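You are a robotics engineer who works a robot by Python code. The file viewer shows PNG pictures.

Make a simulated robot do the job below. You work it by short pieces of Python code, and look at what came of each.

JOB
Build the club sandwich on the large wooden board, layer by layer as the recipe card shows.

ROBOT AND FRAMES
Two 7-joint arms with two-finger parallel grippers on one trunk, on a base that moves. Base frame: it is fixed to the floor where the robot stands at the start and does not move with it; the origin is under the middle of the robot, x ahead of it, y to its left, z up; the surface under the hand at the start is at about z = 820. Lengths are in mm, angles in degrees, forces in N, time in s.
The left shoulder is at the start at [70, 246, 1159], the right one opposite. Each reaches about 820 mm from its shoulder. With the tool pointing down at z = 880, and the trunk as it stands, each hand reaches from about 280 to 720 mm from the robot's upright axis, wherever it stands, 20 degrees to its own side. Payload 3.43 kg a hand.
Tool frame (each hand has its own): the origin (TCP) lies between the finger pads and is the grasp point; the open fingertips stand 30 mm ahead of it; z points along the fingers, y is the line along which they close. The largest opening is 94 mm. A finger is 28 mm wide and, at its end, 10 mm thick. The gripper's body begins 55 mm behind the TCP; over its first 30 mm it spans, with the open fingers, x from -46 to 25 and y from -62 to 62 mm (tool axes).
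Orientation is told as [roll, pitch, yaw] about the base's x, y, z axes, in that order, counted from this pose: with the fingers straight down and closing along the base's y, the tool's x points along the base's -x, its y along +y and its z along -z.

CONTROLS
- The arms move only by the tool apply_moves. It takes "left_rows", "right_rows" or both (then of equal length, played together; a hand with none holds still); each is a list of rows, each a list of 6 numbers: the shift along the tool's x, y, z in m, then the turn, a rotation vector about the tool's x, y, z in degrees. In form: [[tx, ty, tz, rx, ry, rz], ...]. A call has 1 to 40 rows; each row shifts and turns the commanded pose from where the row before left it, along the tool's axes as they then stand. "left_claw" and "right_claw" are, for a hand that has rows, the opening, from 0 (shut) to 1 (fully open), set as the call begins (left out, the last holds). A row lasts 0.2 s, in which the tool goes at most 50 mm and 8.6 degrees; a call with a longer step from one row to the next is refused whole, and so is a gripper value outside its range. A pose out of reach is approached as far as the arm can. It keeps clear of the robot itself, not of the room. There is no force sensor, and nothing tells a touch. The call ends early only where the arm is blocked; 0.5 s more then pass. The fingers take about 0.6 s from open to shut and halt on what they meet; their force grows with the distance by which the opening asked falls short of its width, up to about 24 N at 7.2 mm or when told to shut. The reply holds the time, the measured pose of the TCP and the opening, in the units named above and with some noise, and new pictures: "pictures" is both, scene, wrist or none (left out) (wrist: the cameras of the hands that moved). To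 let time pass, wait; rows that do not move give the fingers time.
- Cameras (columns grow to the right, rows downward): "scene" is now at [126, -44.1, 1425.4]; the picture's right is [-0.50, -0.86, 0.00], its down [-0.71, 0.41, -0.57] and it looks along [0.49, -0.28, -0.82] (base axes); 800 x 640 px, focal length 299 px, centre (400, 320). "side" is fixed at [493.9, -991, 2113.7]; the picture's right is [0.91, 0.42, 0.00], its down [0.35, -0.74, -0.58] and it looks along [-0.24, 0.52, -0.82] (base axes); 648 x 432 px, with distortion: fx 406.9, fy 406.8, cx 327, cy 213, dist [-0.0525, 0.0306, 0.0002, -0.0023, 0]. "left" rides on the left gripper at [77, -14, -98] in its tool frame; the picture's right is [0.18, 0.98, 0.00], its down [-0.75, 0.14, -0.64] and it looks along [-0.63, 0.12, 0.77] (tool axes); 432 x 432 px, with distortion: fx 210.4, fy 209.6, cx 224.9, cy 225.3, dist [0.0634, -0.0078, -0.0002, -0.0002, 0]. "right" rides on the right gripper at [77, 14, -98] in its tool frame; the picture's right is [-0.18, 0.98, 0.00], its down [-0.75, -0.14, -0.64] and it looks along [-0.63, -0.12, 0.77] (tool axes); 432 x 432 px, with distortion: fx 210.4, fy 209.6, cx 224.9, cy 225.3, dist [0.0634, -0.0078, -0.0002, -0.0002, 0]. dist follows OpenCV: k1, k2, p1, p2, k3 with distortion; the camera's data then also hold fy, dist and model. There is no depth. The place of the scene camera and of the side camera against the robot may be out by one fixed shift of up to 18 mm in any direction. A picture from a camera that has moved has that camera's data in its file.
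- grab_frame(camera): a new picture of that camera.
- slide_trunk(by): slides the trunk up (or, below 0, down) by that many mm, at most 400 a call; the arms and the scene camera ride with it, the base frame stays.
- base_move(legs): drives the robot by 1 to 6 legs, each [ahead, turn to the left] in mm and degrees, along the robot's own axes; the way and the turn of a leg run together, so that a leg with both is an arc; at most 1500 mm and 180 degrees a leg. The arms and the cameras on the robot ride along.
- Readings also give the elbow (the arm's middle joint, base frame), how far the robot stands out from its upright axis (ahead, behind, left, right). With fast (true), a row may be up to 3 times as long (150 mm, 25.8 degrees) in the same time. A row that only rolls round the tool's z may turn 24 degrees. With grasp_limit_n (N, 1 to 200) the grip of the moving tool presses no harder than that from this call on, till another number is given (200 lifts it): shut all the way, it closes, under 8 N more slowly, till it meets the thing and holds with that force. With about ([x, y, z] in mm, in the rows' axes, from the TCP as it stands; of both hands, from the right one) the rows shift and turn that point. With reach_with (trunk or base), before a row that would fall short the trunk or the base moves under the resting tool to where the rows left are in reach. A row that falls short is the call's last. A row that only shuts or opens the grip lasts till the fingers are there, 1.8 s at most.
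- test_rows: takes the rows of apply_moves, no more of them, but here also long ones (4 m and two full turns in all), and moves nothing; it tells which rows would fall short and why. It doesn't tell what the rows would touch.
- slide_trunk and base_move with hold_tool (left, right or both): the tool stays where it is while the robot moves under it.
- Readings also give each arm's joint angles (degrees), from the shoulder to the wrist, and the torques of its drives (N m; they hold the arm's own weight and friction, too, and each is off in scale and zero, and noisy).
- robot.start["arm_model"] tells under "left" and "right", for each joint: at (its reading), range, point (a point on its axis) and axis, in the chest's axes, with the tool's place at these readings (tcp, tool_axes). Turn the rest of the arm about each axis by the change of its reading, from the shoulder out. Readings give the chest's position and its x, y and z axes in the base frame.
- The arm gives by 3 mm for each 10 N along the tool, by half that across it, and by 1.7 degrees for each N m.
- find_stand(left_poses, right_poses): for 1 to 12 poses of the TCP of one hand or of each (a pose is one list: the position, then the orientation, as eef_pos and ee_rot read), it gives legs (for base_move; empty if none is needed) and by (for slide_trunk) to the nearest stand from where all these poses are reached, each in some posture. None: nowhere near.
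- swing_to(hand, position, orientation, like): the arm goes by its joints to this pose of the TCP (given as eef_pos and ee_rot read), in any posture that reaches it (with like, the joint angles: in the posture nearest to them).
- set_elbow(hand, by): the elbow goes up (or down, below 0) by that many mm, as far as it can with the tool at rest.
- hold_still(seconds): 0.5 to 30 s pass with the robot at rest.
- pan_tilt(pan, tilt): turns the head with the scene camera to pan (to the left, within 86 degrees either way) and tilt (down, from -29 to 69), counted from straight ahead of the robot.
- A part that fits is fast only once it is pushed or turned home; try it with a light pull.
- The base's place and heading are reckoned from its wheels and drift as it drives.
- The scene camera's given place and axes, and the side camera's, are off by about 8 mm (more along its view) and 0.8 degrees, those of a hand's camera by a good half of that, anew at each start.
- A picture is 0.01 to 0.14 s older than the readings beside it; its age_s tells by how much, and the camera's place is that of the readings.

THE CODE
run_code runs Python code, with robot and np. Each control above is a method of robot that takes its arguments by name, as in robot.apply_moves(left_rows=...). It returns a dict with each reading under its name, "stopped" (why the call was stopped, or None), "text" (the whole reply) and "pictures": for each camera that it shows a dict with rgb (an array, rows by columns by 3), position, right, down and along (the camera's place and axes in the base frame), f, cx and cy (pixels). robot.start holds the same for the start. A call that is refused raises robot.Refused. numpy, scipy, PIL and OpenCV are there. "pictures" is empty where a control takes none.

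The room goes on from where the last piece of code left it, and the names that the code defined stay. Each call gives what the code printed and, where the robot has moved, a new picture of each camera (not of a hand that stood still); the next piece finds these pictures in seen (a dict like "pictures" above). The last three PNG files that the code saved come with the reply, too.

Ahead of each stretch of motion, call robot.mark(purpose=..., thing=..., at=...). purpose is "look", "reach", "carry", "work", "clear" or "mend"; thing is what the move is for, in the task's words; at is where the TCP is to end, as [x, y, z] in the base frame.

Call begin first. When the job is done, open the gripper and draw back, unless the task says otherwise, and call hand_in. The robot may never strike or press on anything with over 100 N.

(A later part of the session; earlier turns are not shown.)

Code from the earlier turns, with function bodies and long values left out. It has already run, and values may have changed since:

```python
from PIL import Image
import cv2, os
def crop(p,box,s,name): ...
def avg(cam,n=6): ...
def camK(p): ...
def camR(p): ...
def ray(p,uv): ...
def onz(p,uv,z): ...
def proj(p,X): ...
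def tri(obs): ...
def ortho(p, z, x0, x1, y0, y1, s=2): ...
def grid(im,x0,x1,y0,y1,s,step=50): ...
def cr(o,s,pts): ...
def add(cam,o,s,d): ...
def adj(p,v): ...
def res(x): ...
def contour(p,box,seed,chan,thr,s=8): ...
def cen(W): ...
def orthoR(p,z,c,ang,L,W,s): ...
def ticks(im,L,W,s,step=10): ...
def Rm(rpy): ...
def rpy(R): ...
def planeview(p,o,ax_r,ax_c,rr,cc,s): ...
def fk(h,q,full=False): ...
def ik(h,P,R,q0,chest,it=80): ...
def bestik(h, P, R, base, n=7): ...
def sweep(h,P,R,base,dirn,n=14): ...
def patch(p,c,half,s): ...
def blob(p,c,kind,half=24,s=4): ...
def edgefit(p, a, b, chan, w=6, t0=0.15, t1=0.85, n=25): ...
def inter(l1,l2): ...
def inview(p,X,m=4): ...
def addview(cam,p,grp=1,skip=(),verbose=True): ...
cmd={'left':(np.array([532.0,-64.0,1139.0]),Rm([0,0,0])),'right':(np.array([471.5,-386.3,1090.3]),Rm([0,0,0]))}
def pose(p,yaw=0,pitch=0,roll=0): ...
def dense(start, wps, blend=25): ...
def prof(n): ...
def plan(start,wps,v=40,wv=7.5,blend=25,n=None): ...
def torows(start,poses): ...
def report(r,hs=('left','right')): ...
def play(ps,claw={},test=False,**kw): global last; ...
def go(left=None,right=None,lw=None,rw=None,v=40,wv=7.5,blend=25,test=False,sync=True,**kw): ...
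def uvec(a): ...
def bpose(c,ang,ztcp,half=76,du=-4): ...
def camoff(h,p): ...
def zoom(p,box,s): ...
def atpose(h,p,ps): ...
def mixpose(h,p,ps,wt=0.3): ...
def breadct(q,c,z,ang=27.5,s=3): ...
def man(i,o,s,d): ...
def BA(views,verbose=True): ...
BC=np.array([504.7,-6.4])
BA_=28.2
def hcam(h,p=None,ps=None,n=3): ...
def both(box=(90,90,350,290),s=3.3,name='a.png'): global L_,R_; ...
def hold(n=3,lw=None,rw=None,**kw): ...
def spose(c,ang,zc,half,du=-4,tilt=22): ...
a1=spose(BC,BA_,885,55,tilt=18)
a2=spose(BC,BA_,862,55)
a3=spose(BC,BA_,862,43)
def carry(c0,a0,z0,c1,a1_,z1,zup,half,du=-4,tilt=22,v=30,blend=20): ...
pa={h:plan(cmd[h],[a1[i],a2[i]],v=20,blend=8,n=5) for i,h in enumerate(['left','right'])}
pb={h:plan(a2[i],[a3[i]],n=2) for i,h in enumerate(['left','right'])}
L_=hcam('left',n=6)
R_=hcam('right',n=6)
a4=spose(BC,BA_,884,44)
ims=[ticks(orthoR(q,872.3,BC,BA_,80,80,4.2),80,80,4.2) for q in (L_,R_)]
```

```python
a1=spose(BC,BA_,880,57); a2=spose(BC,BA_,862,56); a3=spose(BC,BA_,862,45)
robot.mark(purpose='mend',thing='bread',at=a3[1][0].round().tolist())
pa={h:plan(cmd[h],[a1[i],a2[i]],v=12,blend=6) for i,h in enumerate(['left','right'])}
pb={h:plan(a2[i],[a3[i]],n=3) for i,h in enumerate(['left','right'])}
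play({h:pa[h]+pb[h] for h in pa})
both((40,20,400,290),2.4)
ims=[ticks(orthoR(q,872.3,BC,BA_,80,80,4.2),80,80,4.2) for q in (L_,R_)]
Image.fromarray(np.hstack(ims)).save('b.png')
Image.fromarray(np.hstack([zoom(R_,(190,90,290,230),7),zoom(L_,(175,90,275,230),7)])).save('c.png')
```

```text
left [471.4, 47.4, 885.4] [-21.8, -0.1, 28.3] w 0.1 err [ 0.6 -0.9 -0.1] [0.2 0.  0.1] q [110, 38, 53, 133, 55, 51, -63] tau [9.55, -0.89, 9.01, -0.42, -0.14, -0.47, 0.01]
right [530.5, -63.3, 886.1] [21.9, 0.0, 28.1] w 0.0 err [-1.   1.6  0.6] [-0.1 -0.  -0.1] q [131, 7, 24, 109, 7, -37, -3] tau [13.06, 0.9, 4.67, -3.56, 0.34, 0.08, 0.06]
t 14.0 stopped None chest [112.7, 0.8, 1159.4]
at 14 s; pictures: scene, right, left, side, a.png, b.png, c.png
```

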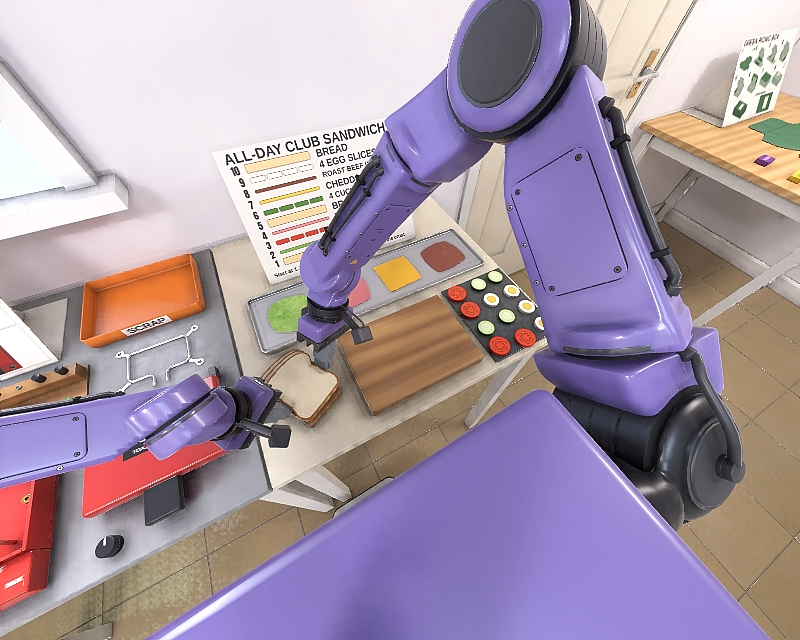

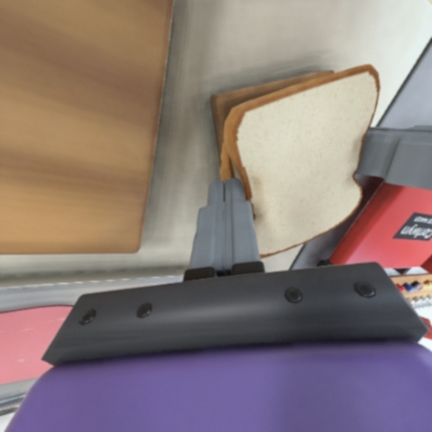

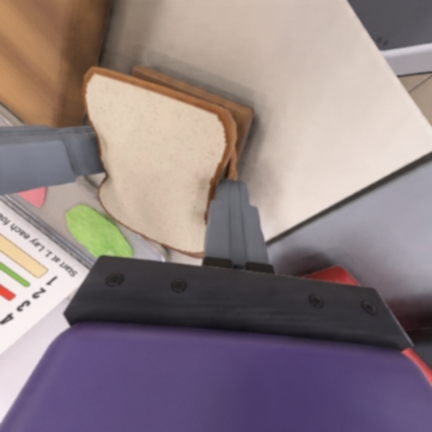

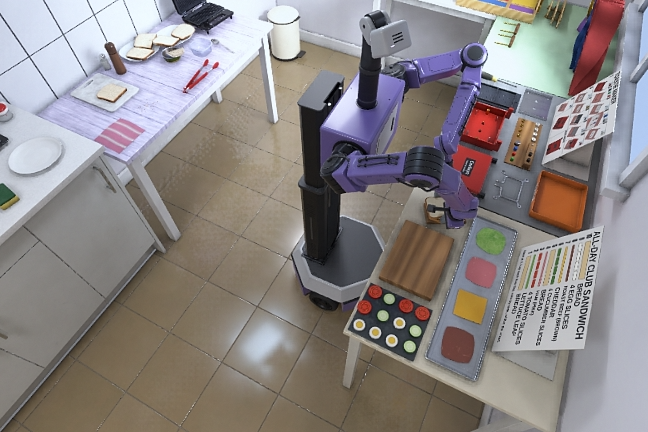

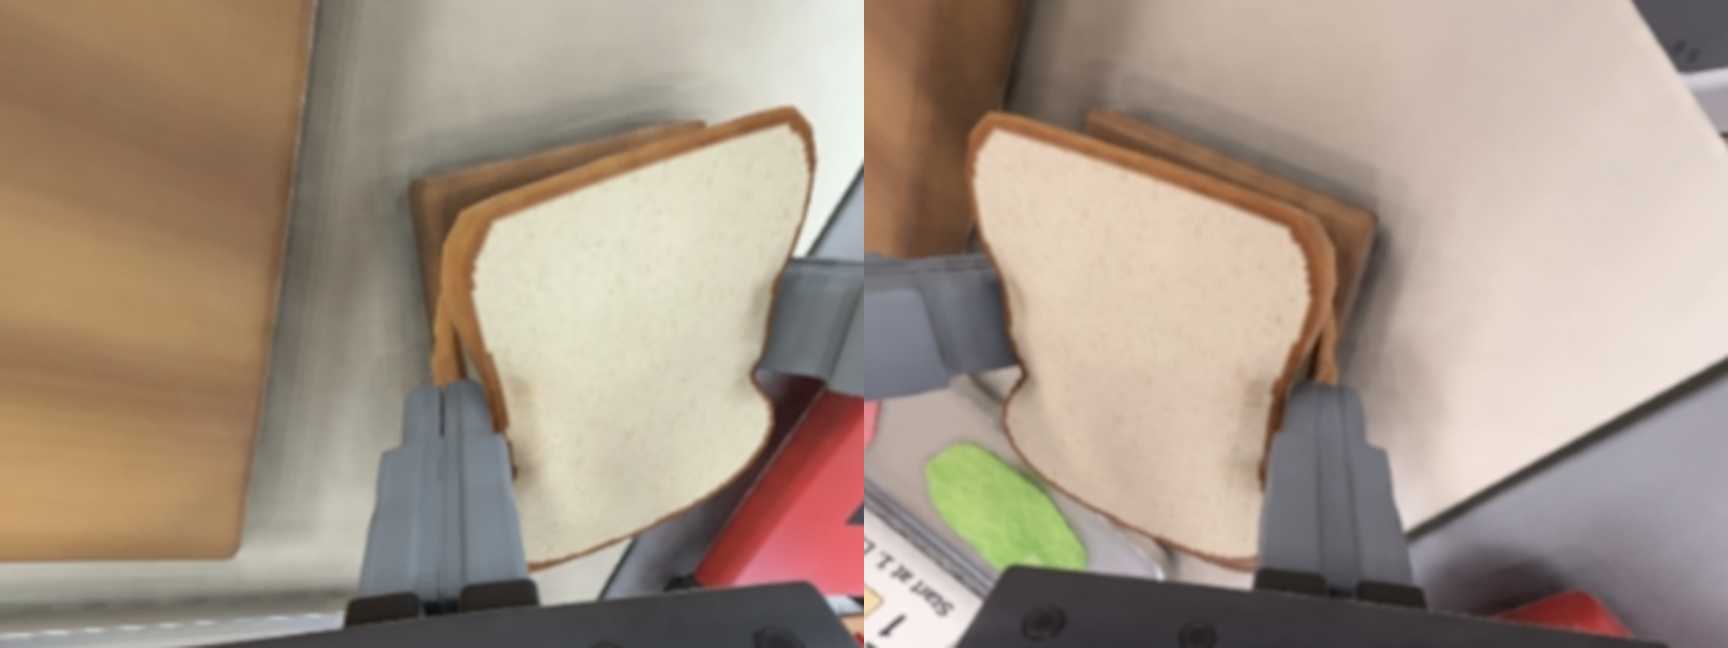

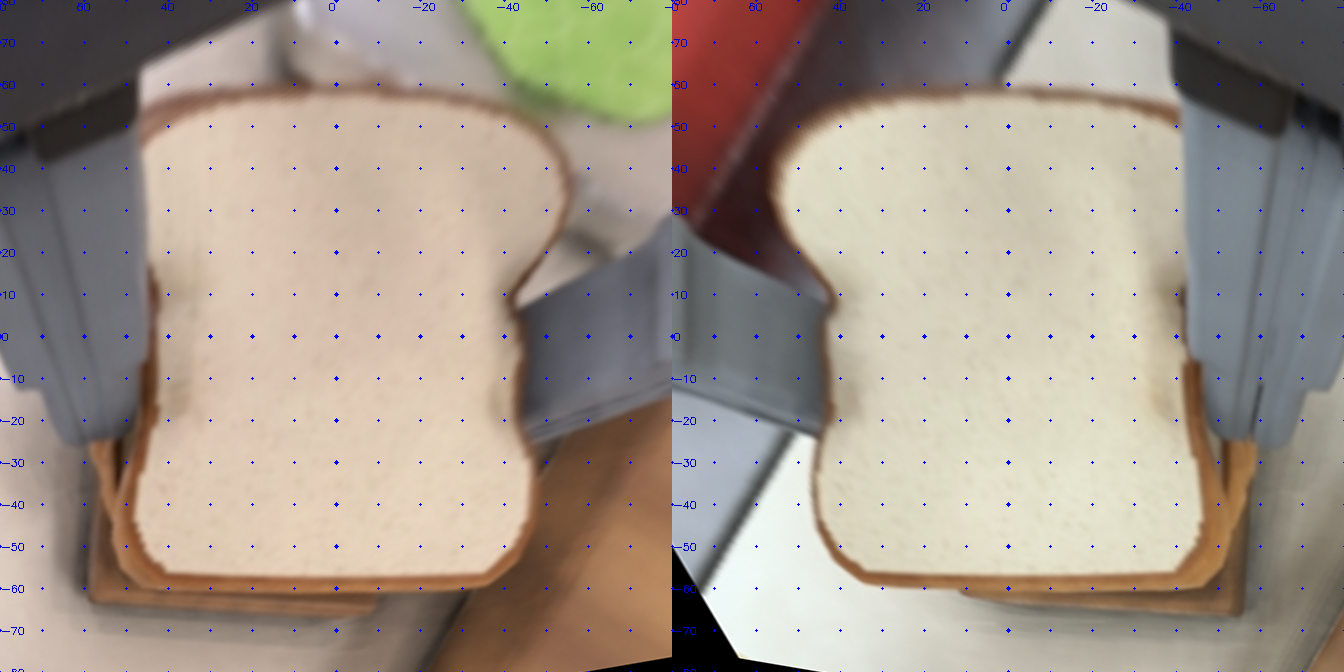

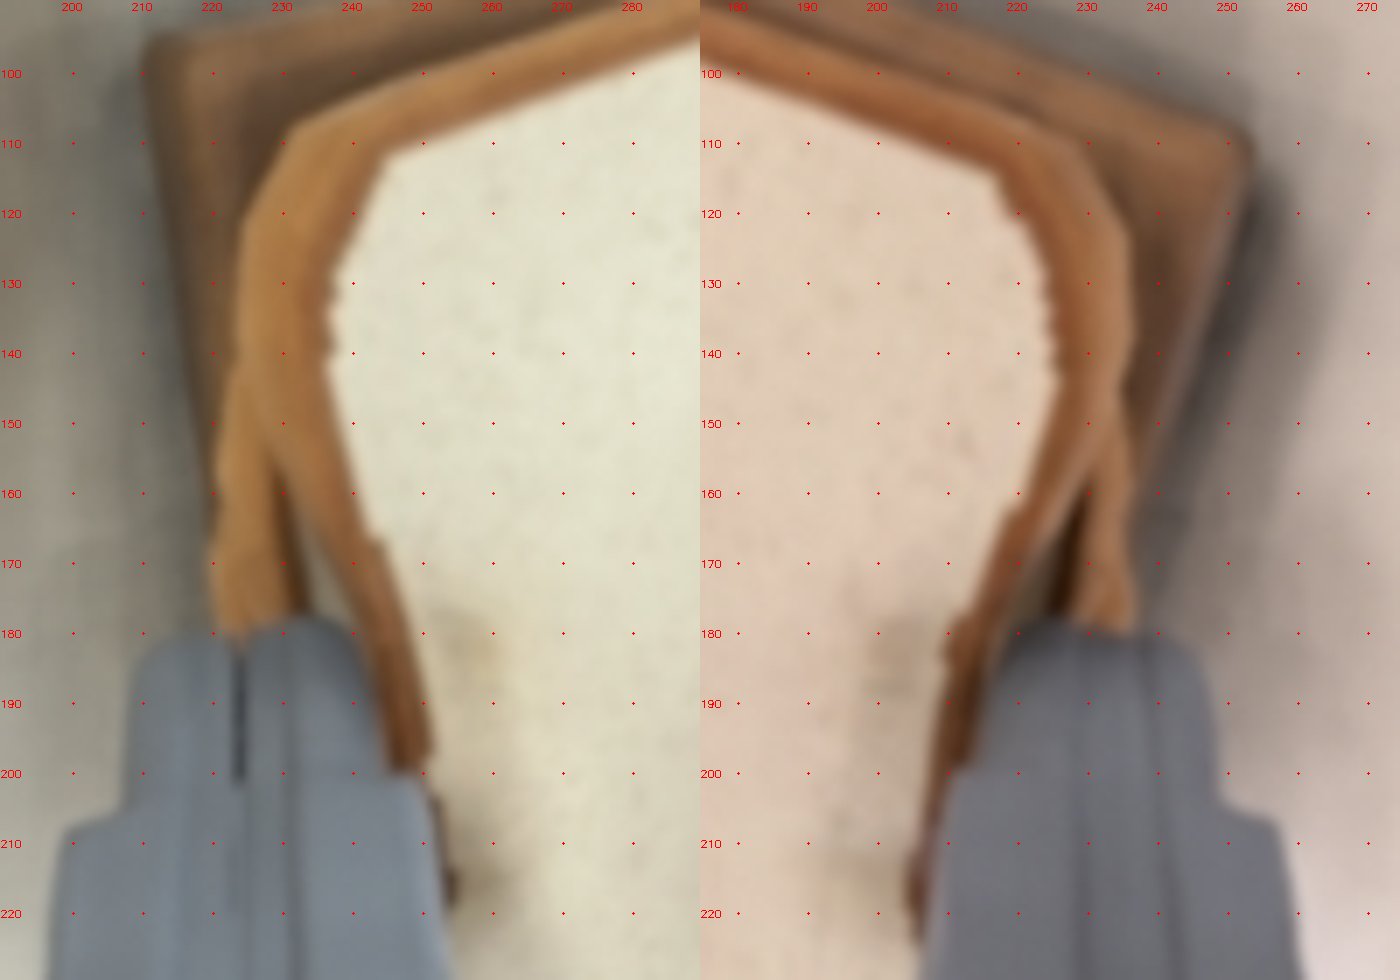

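```python
a3b=spose(BC,BA_,864,43.5); a4=spose(BC,BA_,890,43.5)
robot.mark(purpose='carry',thing='bread',at=a4[1][0].round().tolist())
play({h:[a3b[i]]+plan(a3b[i],[a4[i]],v=12) for i,h in enumerate(['left','right'])})
both((40,20,400,290),2.4)
ims=[ticks(orthoR(q,872.3+28,BC,BA_,80,80,4.2),80,80,4.2) for q in (L_,R_)]
Image.fromarray(np.hstack(ims)).save('b.png')
crop(avg('scene',3),(230,310,370,440),7,'c.png')
```

```text
left [472.5, 46.6, 913.9] [-21.9, -0.2, 28.3] w 0.1 err [ 1.  -0.4  0.4] [ 0.2 -0.1  0.1] q [114, 39, 55, 135, 61, 52, -66] tau [9.2, -0.16, 9.04, -0.37, -0.12, -0.25, 0.05]
right [530.8, -62.2, 913.3] [21.9, 0.1, 28.1] w 0.0 err [-0.   1.4 -0.2] [-0.1  0.  -0.1] q [136, 8, 25, 111, 8, -40, -1] tau [13.36, 1.83, 4.32, -4.37, 0.28, -0.03, 0.05]
t 15.6 stopped None chest [112.9, 0.8, 1159.4]
at 16 s; pictures: scene, right, left, side, a.png, b.png, c.png
```

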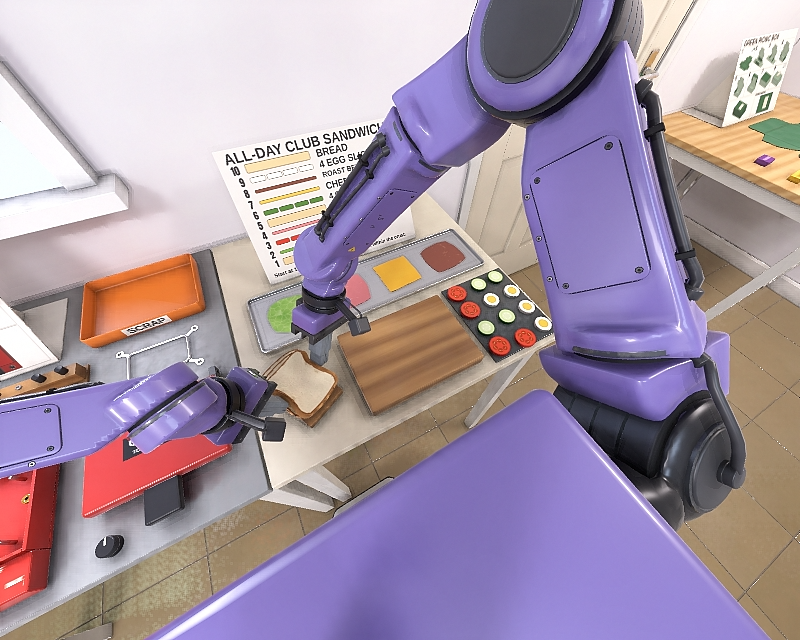

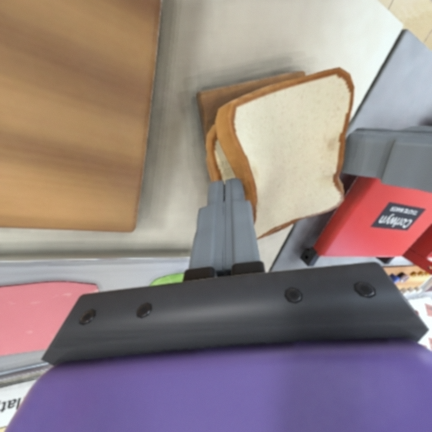

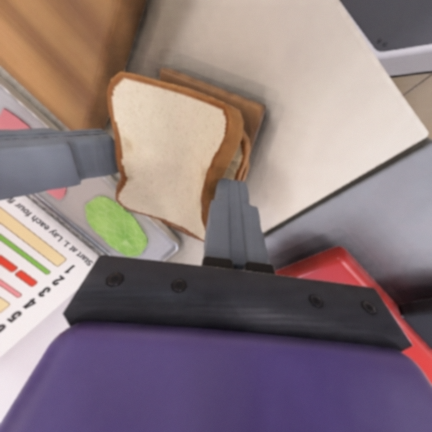

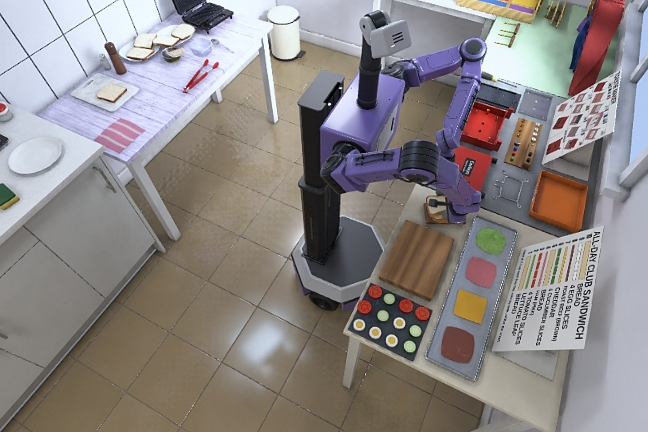

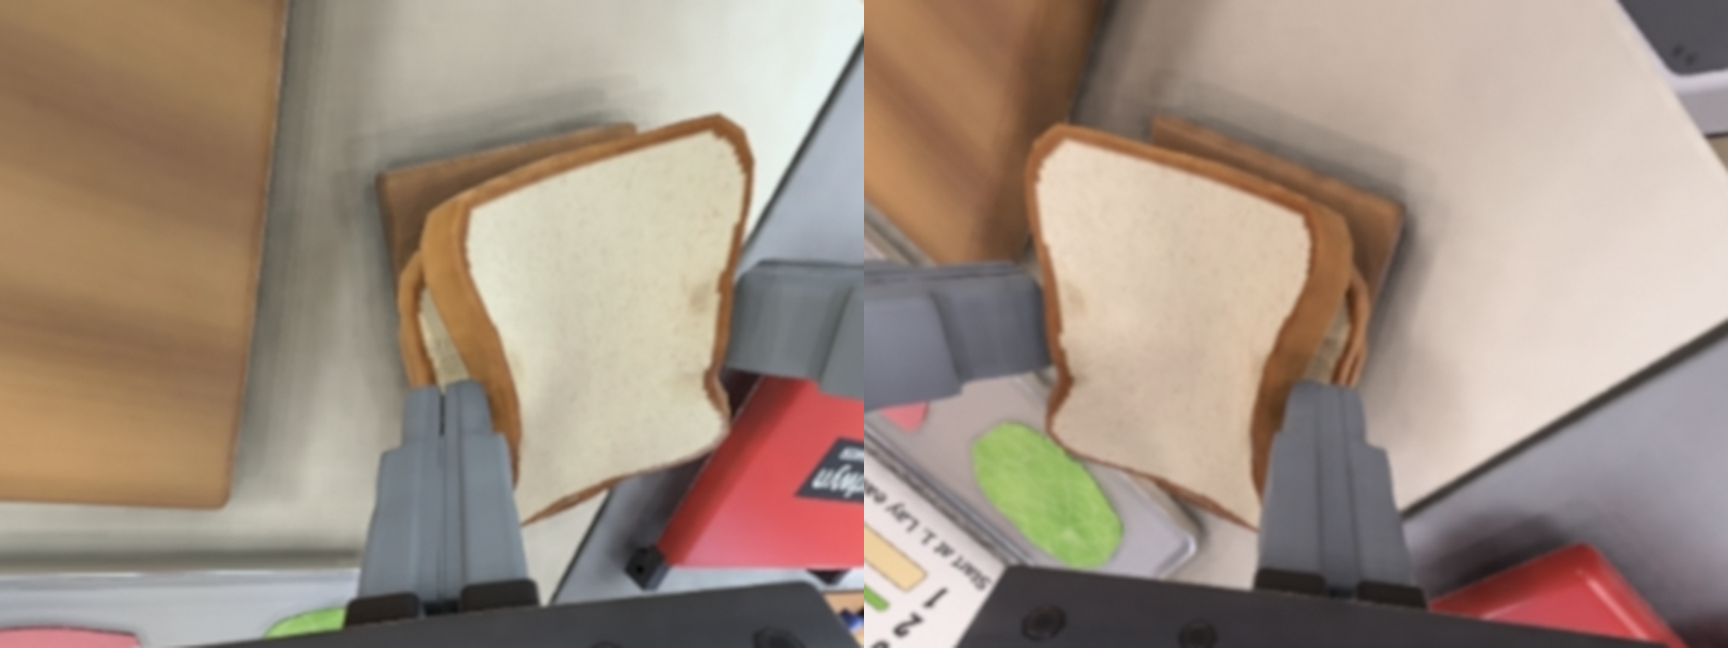

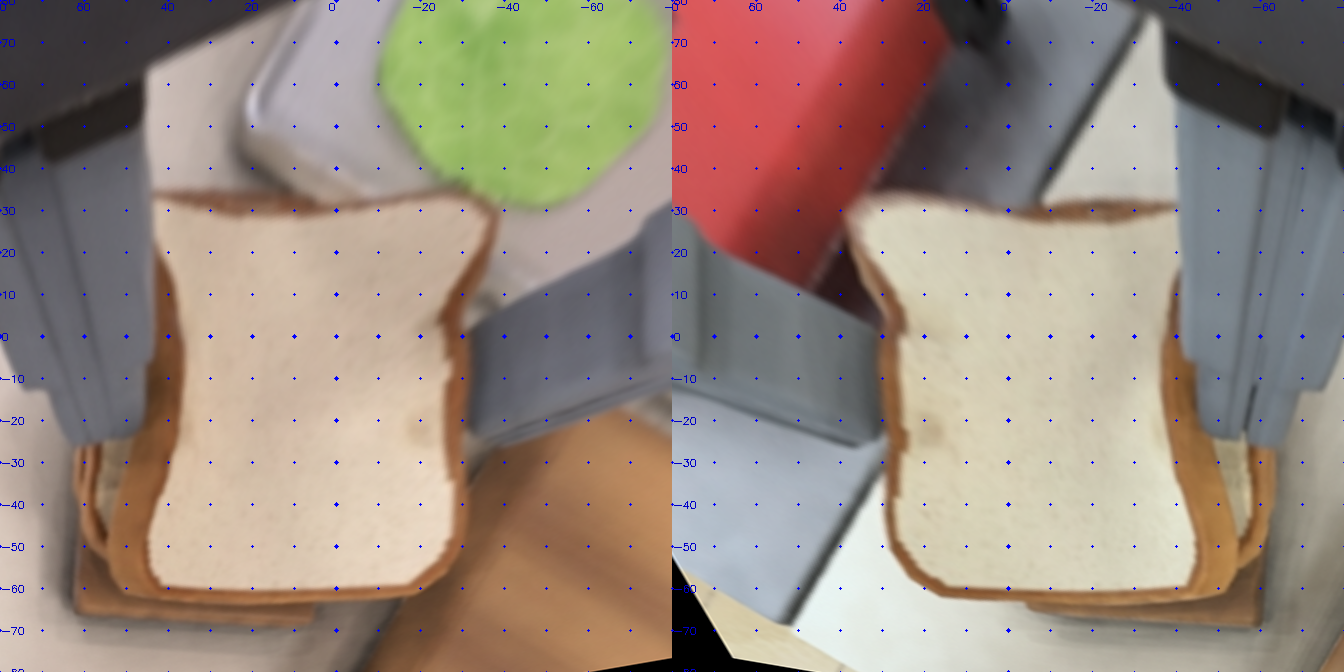

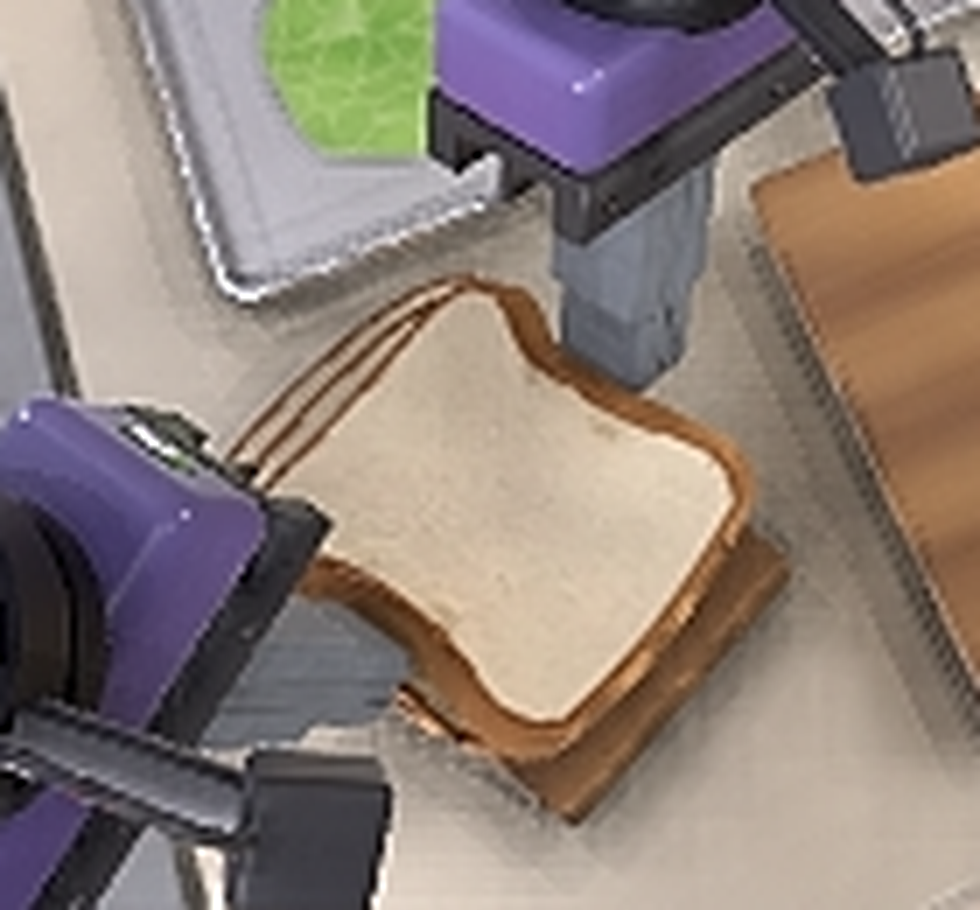

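```python
L_=hcam('left',n=8);R_=hcam('right',n=8)
def hp(im):
    g=im.astype(np.float32).mean(2); return cv2.GaussianBlur(g,(0,0),1.2)-cv2.GaussianBlur(g,(0,0),6)
def stereo(qa,qb,c,ang,us,vs,zs,Lh=70,Wh=60,s=3,win=9):
    sc=[]
    for z in zs:
        a=hp(orthoR(qa,z,c,ang,Lh,Wh,s));b=hp(orthoR(qb,z,c,ang,Lh,Wh,s))
        k=(int(win*s*2)|1,int(win*s)|1)[::-1]
        f=lambda x:cv2.blur(x,k)
        sc.append(f(a*b)/np.sqrt(f(a*a)*f(b*b)+1e-6))
    sc=np.array(sc)
    for u in us:
        print('u',u,[ '%d(%.1f)'%(zs[sc[:,int((Lh-u)*s),int((Wh-v)*s)].argmax()],sc[:,int((Lh-u)*s),int((Wh-v)*s)].max()) for v in vs])
stereo(L_,R_,BC,BA_,[40,25,10,-5,-20,-35,-45],[28,20,10,0,-10,-20,-28],np.arange(865,910,1.0))
ims=[np.hstack([ticks(orthoR(q,z,BC,BA_,75,65,3.2),75,65,3.2) for q in (L_,R_)]) for z in (875,882)]
Image.fromarray(np.hstack(ims)).save('a.png')
crop(avg('side',4),(410,180,480,240),12,'c.png')
```

```text
u 40 ['882(0.6)', '879(1.0)', '878(0.9)', '878(0.9)', '877(0.8)', '878(0.9)', '875(0.5)']
u 25 ['892(0.6)', '894(0.6)', '894(0.9)', '893(0.8)', '893(0.6)', '872(0.3)', '891(0.7)']
u 10 ['892(0.7)', '884(0.4)', '909(0.5)', '909(0.8)', '876(0.4)', '873(0.2)', '892(0.5)']
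u -5 ['893(0.9)', '885(0.4)', '871(0.4)', '874(0.5)', '877(0.5)', '885(0.4)', '893(0.9)']
u -20 ['892(0.6)', '878(0.4)', '875(0.6)', '874(0.7)', '899(0.4)', '881(0.5)', '892(0.7)']
u -35 ['891(0.3)', '877(0.5)', '874(0.6)', '873(0.7)', '874(0.6)', '877(0.3)', '892(0.6)']
u -45 ['880(1.0)', '877(1.0)', '874(1.0)', '872(1.0)', '865(1.0)', '869(1.0)', '882(0.9)']
at 16 s; pictures: a.png, c.png
```

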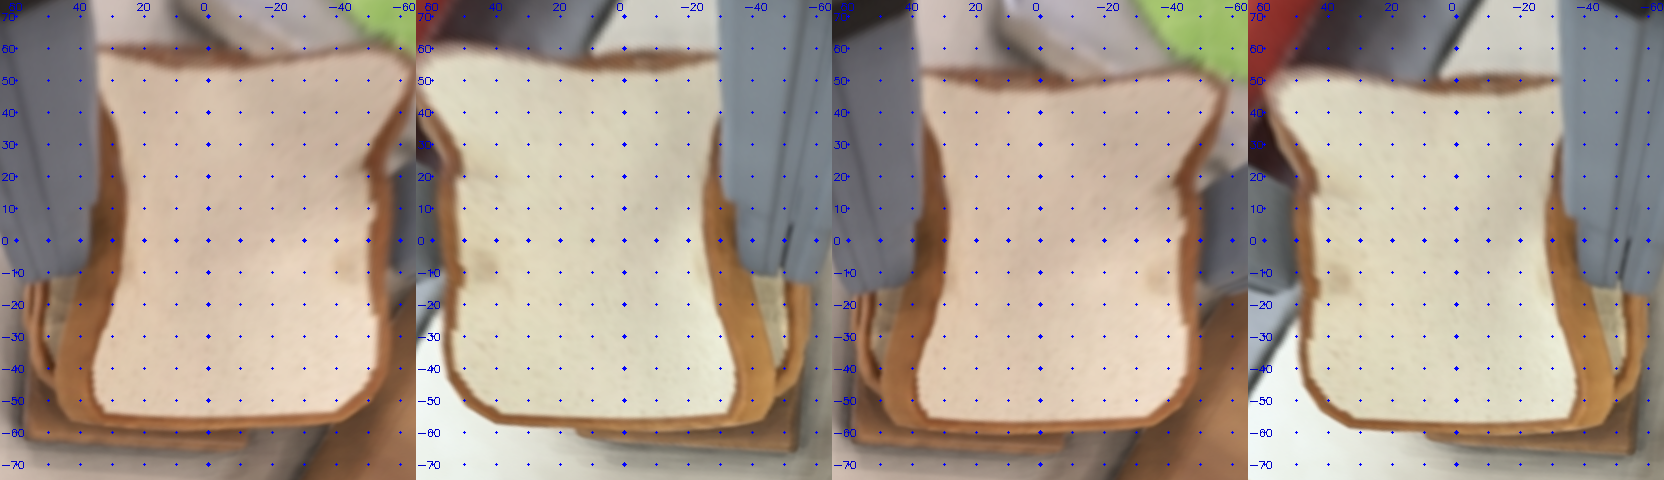

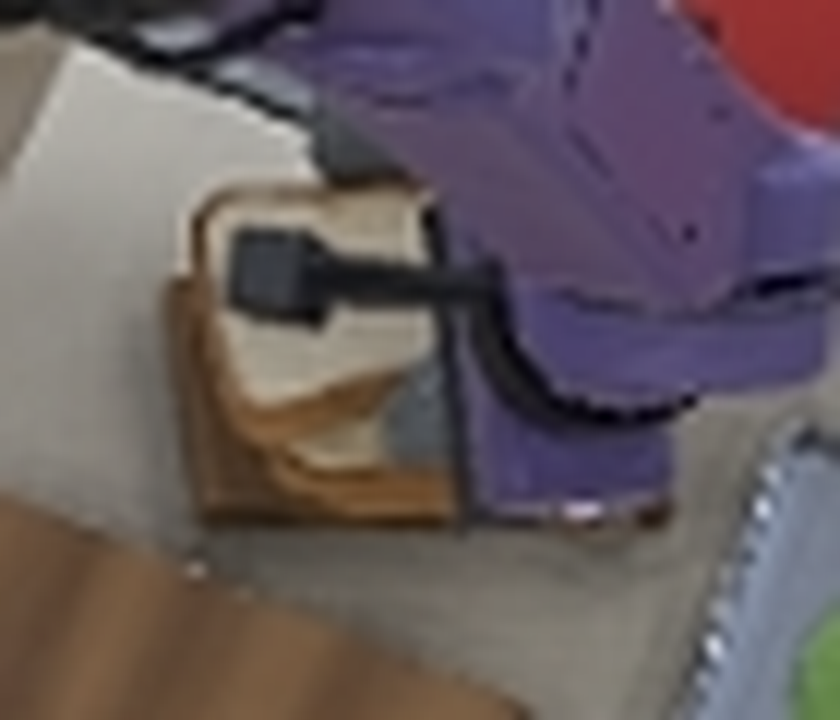

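```python
a5=spose(BC,BA_,862.5,44.5); a6=spose(BC,BA_,861.5,40,tilt=26)
robot.mark(purpose='mend',thing='bread',at=a6[1][0].round().tolist())
play({h:plan(cmd[h],[a5[i]],v=12)+plan(a5[i],[a6[i]],n=3) for i,h in enumerate(['left','right'])})
both((40,20,400,290),2.4)
stereo(L_,R_,BC,BA_,[40,25,10,-5,-20,-35,-45],[28,20,10,0,-10,-20,-28],np.arange(865,910,1.0))
ims=[ticks(orthoR(q,874,BC,BA_,80,80,4.2),80,80,4.2) for q in (L_,R_)]
Image.fromarray(np.hstack(ims)).save('b.png')
crop(avg('scene',3),(230,310,370,440),7,'c.png')
```

```text
left [472.5, 45.0, 885.6] [-26.1, 0.1, 28.2] w 0.1 err [ 0.1 -0.3  2. ] [-0.1  0.   0. ] q [108, 40, 52, 134, 49, 48, -59] tau [8.36, -0.97, 8.07, -0.1, -0.25, -0.38, 0.01]
right [530.6, -61.7, 884.2] [26.0, 0.0, 28.3] w 0.0 err [0.7 0.2 0.6] [-0.  -0.   0.1] q [128, 11, 25, 108, 7, -38, -6] tau [12.18, -0.18, 5.47, -3.44, 0.48, 0.08, 0.15]
t 17.5 stopped None chest [113.7, 0.8, 1158.7]
u 40 ['875(0.9)', '875(1.0)', '875(0.9)', '877(0.9)', '876(1.0)', '875(1.0)', '876(0.9)']
u 25 ['873(0.4)', '874(0.5)', '887(0.7)', '888(0.9)', '887(0.8)', '873(0.7)', '872(0.3)']
u 10 ['868(0.4)', '873(0.6)', '874(0.7)', '898(0.8)', '874(0.8)', '872(0.5)', '869(0.4)']
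u -5 ['871(0.5)', '872(0.3)', '874(0.7)', '874(0.8)', '873(0.6)', '878(0.3)', '865(0.5)']
u -20 ['869(0.7)', '871(0.3)', '873(0.6)', '873(0.6)', '873(0.7)', '865(0.4)', '869(0.6)']
u -35 ['869(0.7)', '870(0.5)', '871(0.6)', '871(0.7)', '871(0.5)', '870(0.6)', '882(0.4)']
u -45 ['868(0.9)', '865(0.9)', '865(0.9)', '865(0.8)', '865(0.9)', '865(0.9)', '865(0.9)']
at 17 s; pictures: scene, right, left, side, a.png, b.png, c.png
```

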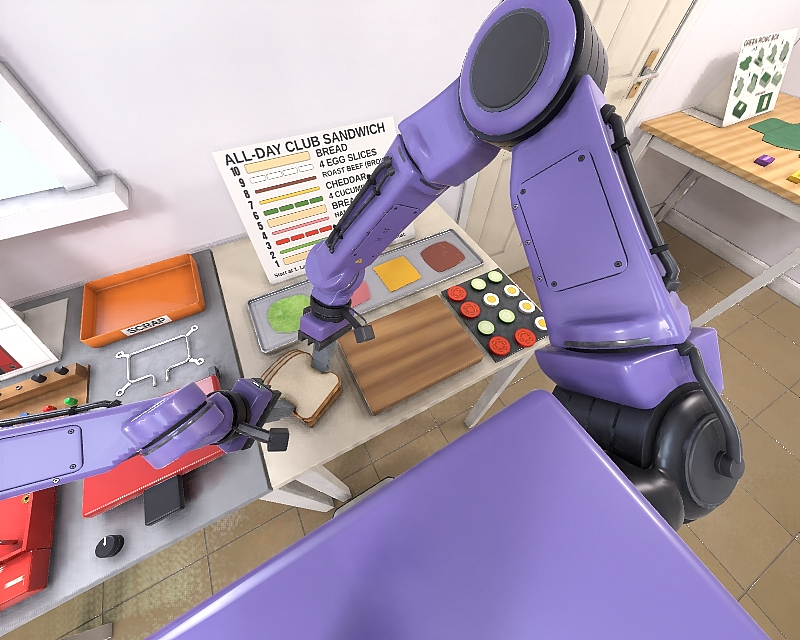

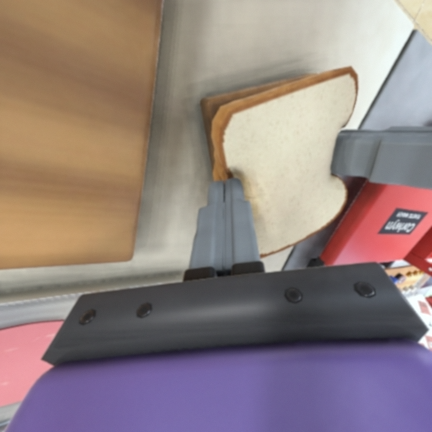

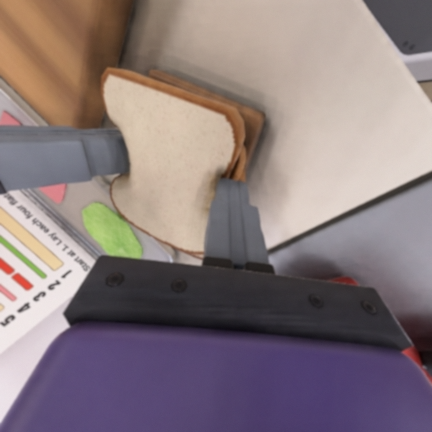

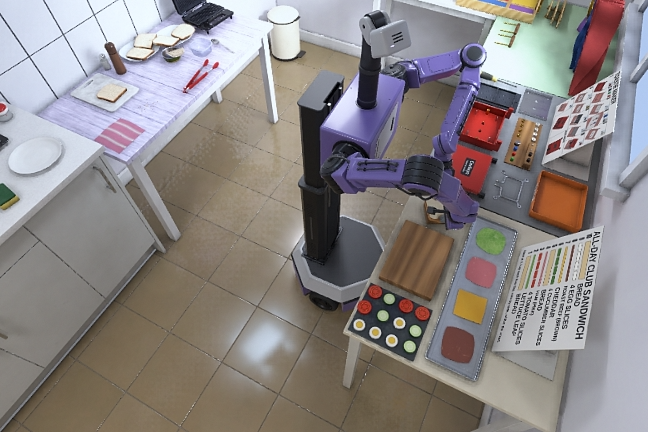

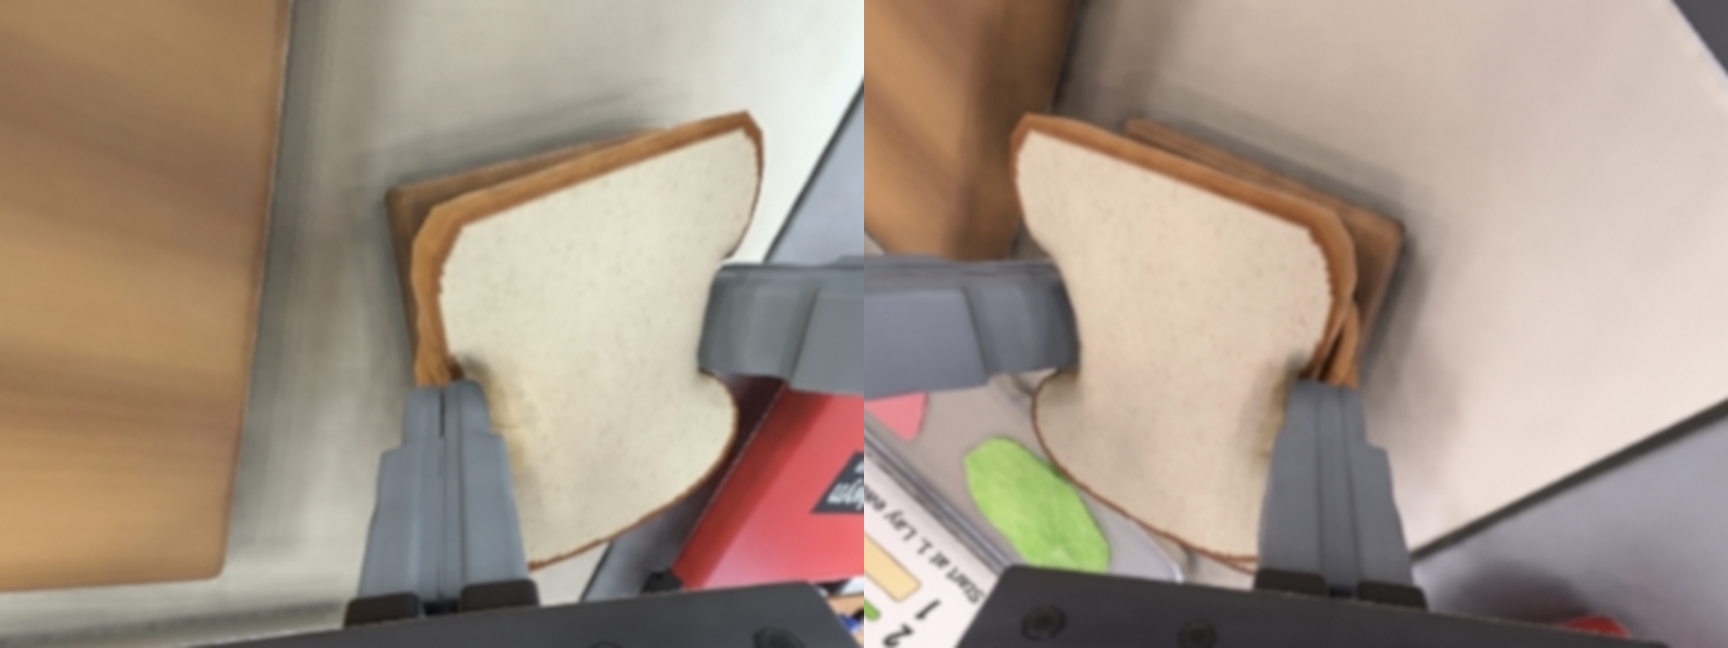

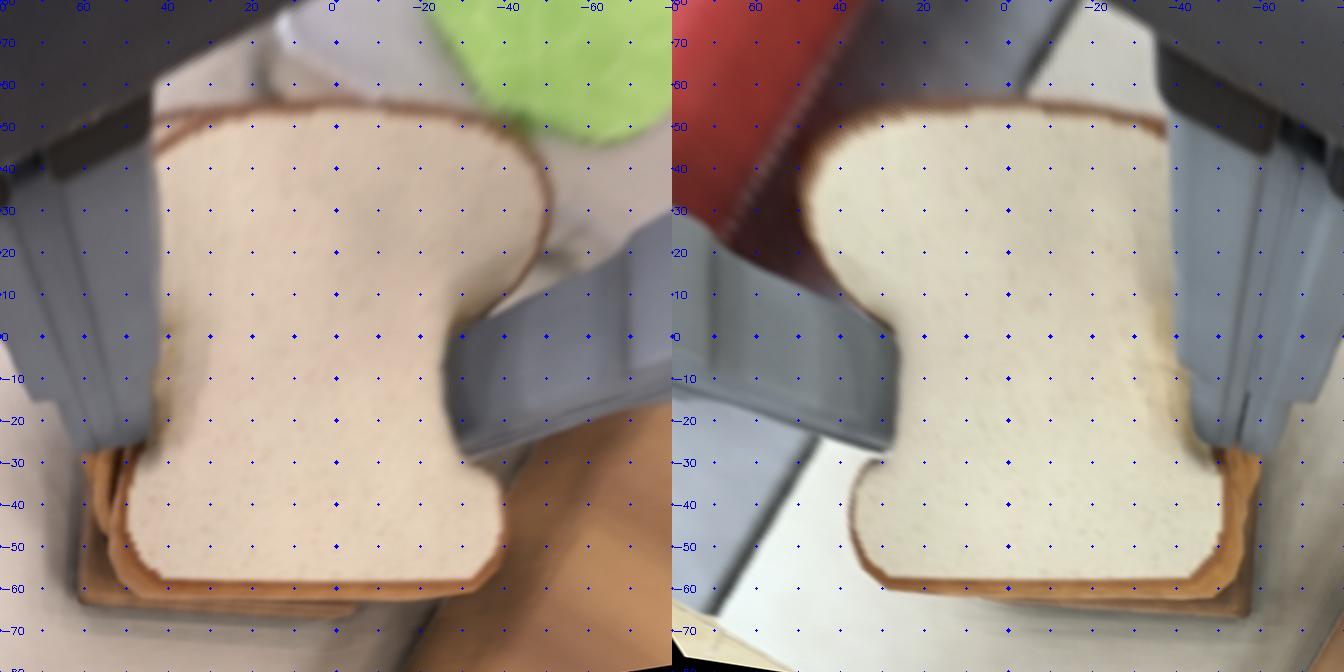

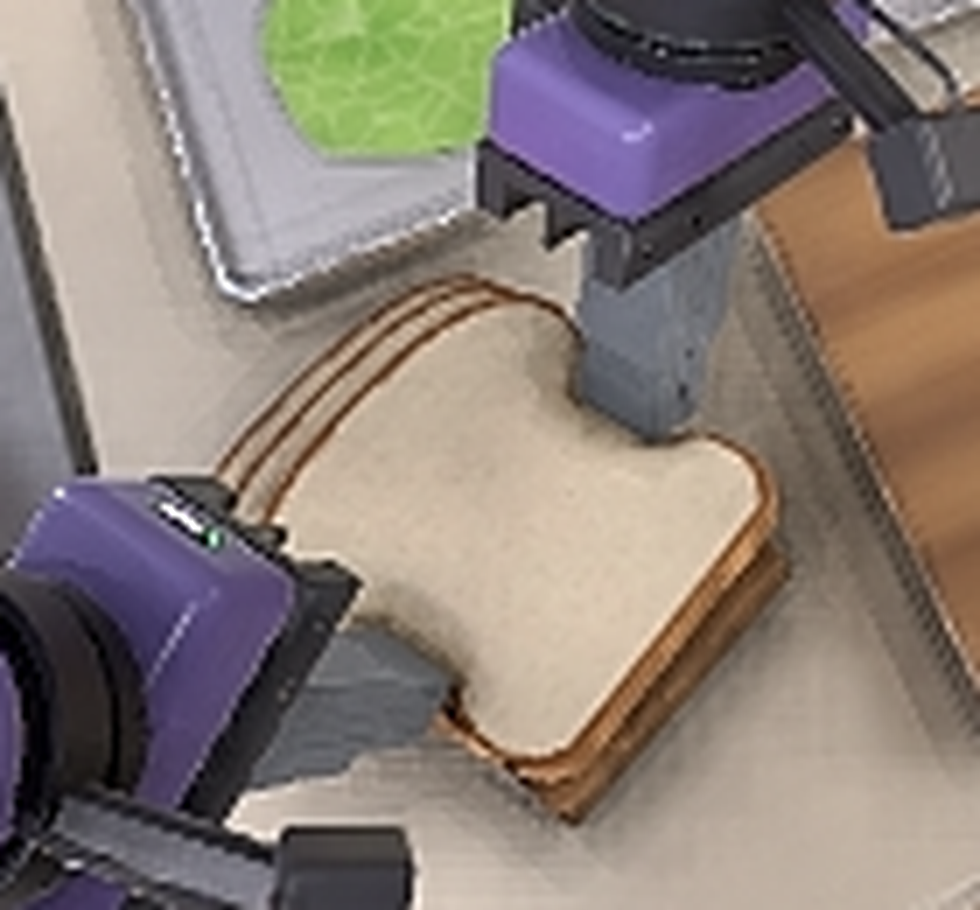

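```python
a7=spose(BC,BA_,868,47,tilt=26); a8=spose(BC,BA_,892,58,tilt=26)
robot.mark(purpose='mend',thing='bread',at=a8[1][0].round().tolist())
go(left=[a7[0],a8[0]],right=[a7[1],a8[1]],v=12,blend=5)
both((40,20,400,290),2.4)
stereo(L_,R_,BC,BA_,[40,25,10,-5,-20,-35,-45],[28,20,10,0,-10,-20,-28],np.arange(860,890,1.0))
ims=[ticks(orthoR(q,872.3,BC,BA_,80,80,4.2),80,80,4.2) for q in (L_,R_)]
Image.fromarray(np.hstack(ims)).save('b.png')
crop(avg('scene',3),(230,310,370,440),7,'c.png')
```

```text
left [464.7, 62.8, 913.9] [-26.1, 0.1, 28.2] w 0.1 err [ 0.8  1.6 -0.2] [-0.1  0.   0. ] q [114, 45, 52, 139, 55, 49, -64] tau [8.63, -1.19, 8.14, 0.02, -0.28, -0.24, 0.05]
right [539.0, -78.2, 913.1] [26.0, 0.0, 28.2] w 0.0 err [ 0.6 -0.5 -1. ] [ 0. -0. -0.] q [133, 13, 24, 109, 8, -44, -4] tau [13.25, 0.71, 4.91, -4.53, 0.35, -0.02, 0.07]
t 18.9 stopped None chest [114.2, 0.8, 1158.7]
u 40 ['873(0.9)', '874(0.9)', '875(0.9)', '876(0.9)', '875(0.9)', '874(0.9)', '873(0.9)']
u 25 ['874(0.6)', '874(0.5)', '889(0.8)', '889(0.9)', '889(0.7)', '874(0.5)', '874(0.5)']
u 10 ['874(0.7)', '874(0.8)', '874(0.5)', '874(0.6)', '874(0.6)', '874(0.4)', '874(0.5)']
u -5 ['874(0.5)', '874(0.4)', '874(0.6)', '874(0.6)', '874(0.6)', '874(0.5)', '873(0.6)']
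u -20 ['872(0.5)', '865(0.3)', '873(0.5)', '874(0.4)', '873(0.5)', '874(0.4)', '873(0.7)']
u -35 ['871(0.3)', '871(0.4)', '872(0.5)', '872(0.4)', '872(0.3)', '871(0.4)', '871(0.4)']
u -45 ['864(0.9)', '865(0.9)', '865(0.9)', '863(1.0)', '863(0.9)', '863(1.0)', '862(0.9)']
at 19 s; pictures: scene, right, left, side, a.png, b.png, c.png
```

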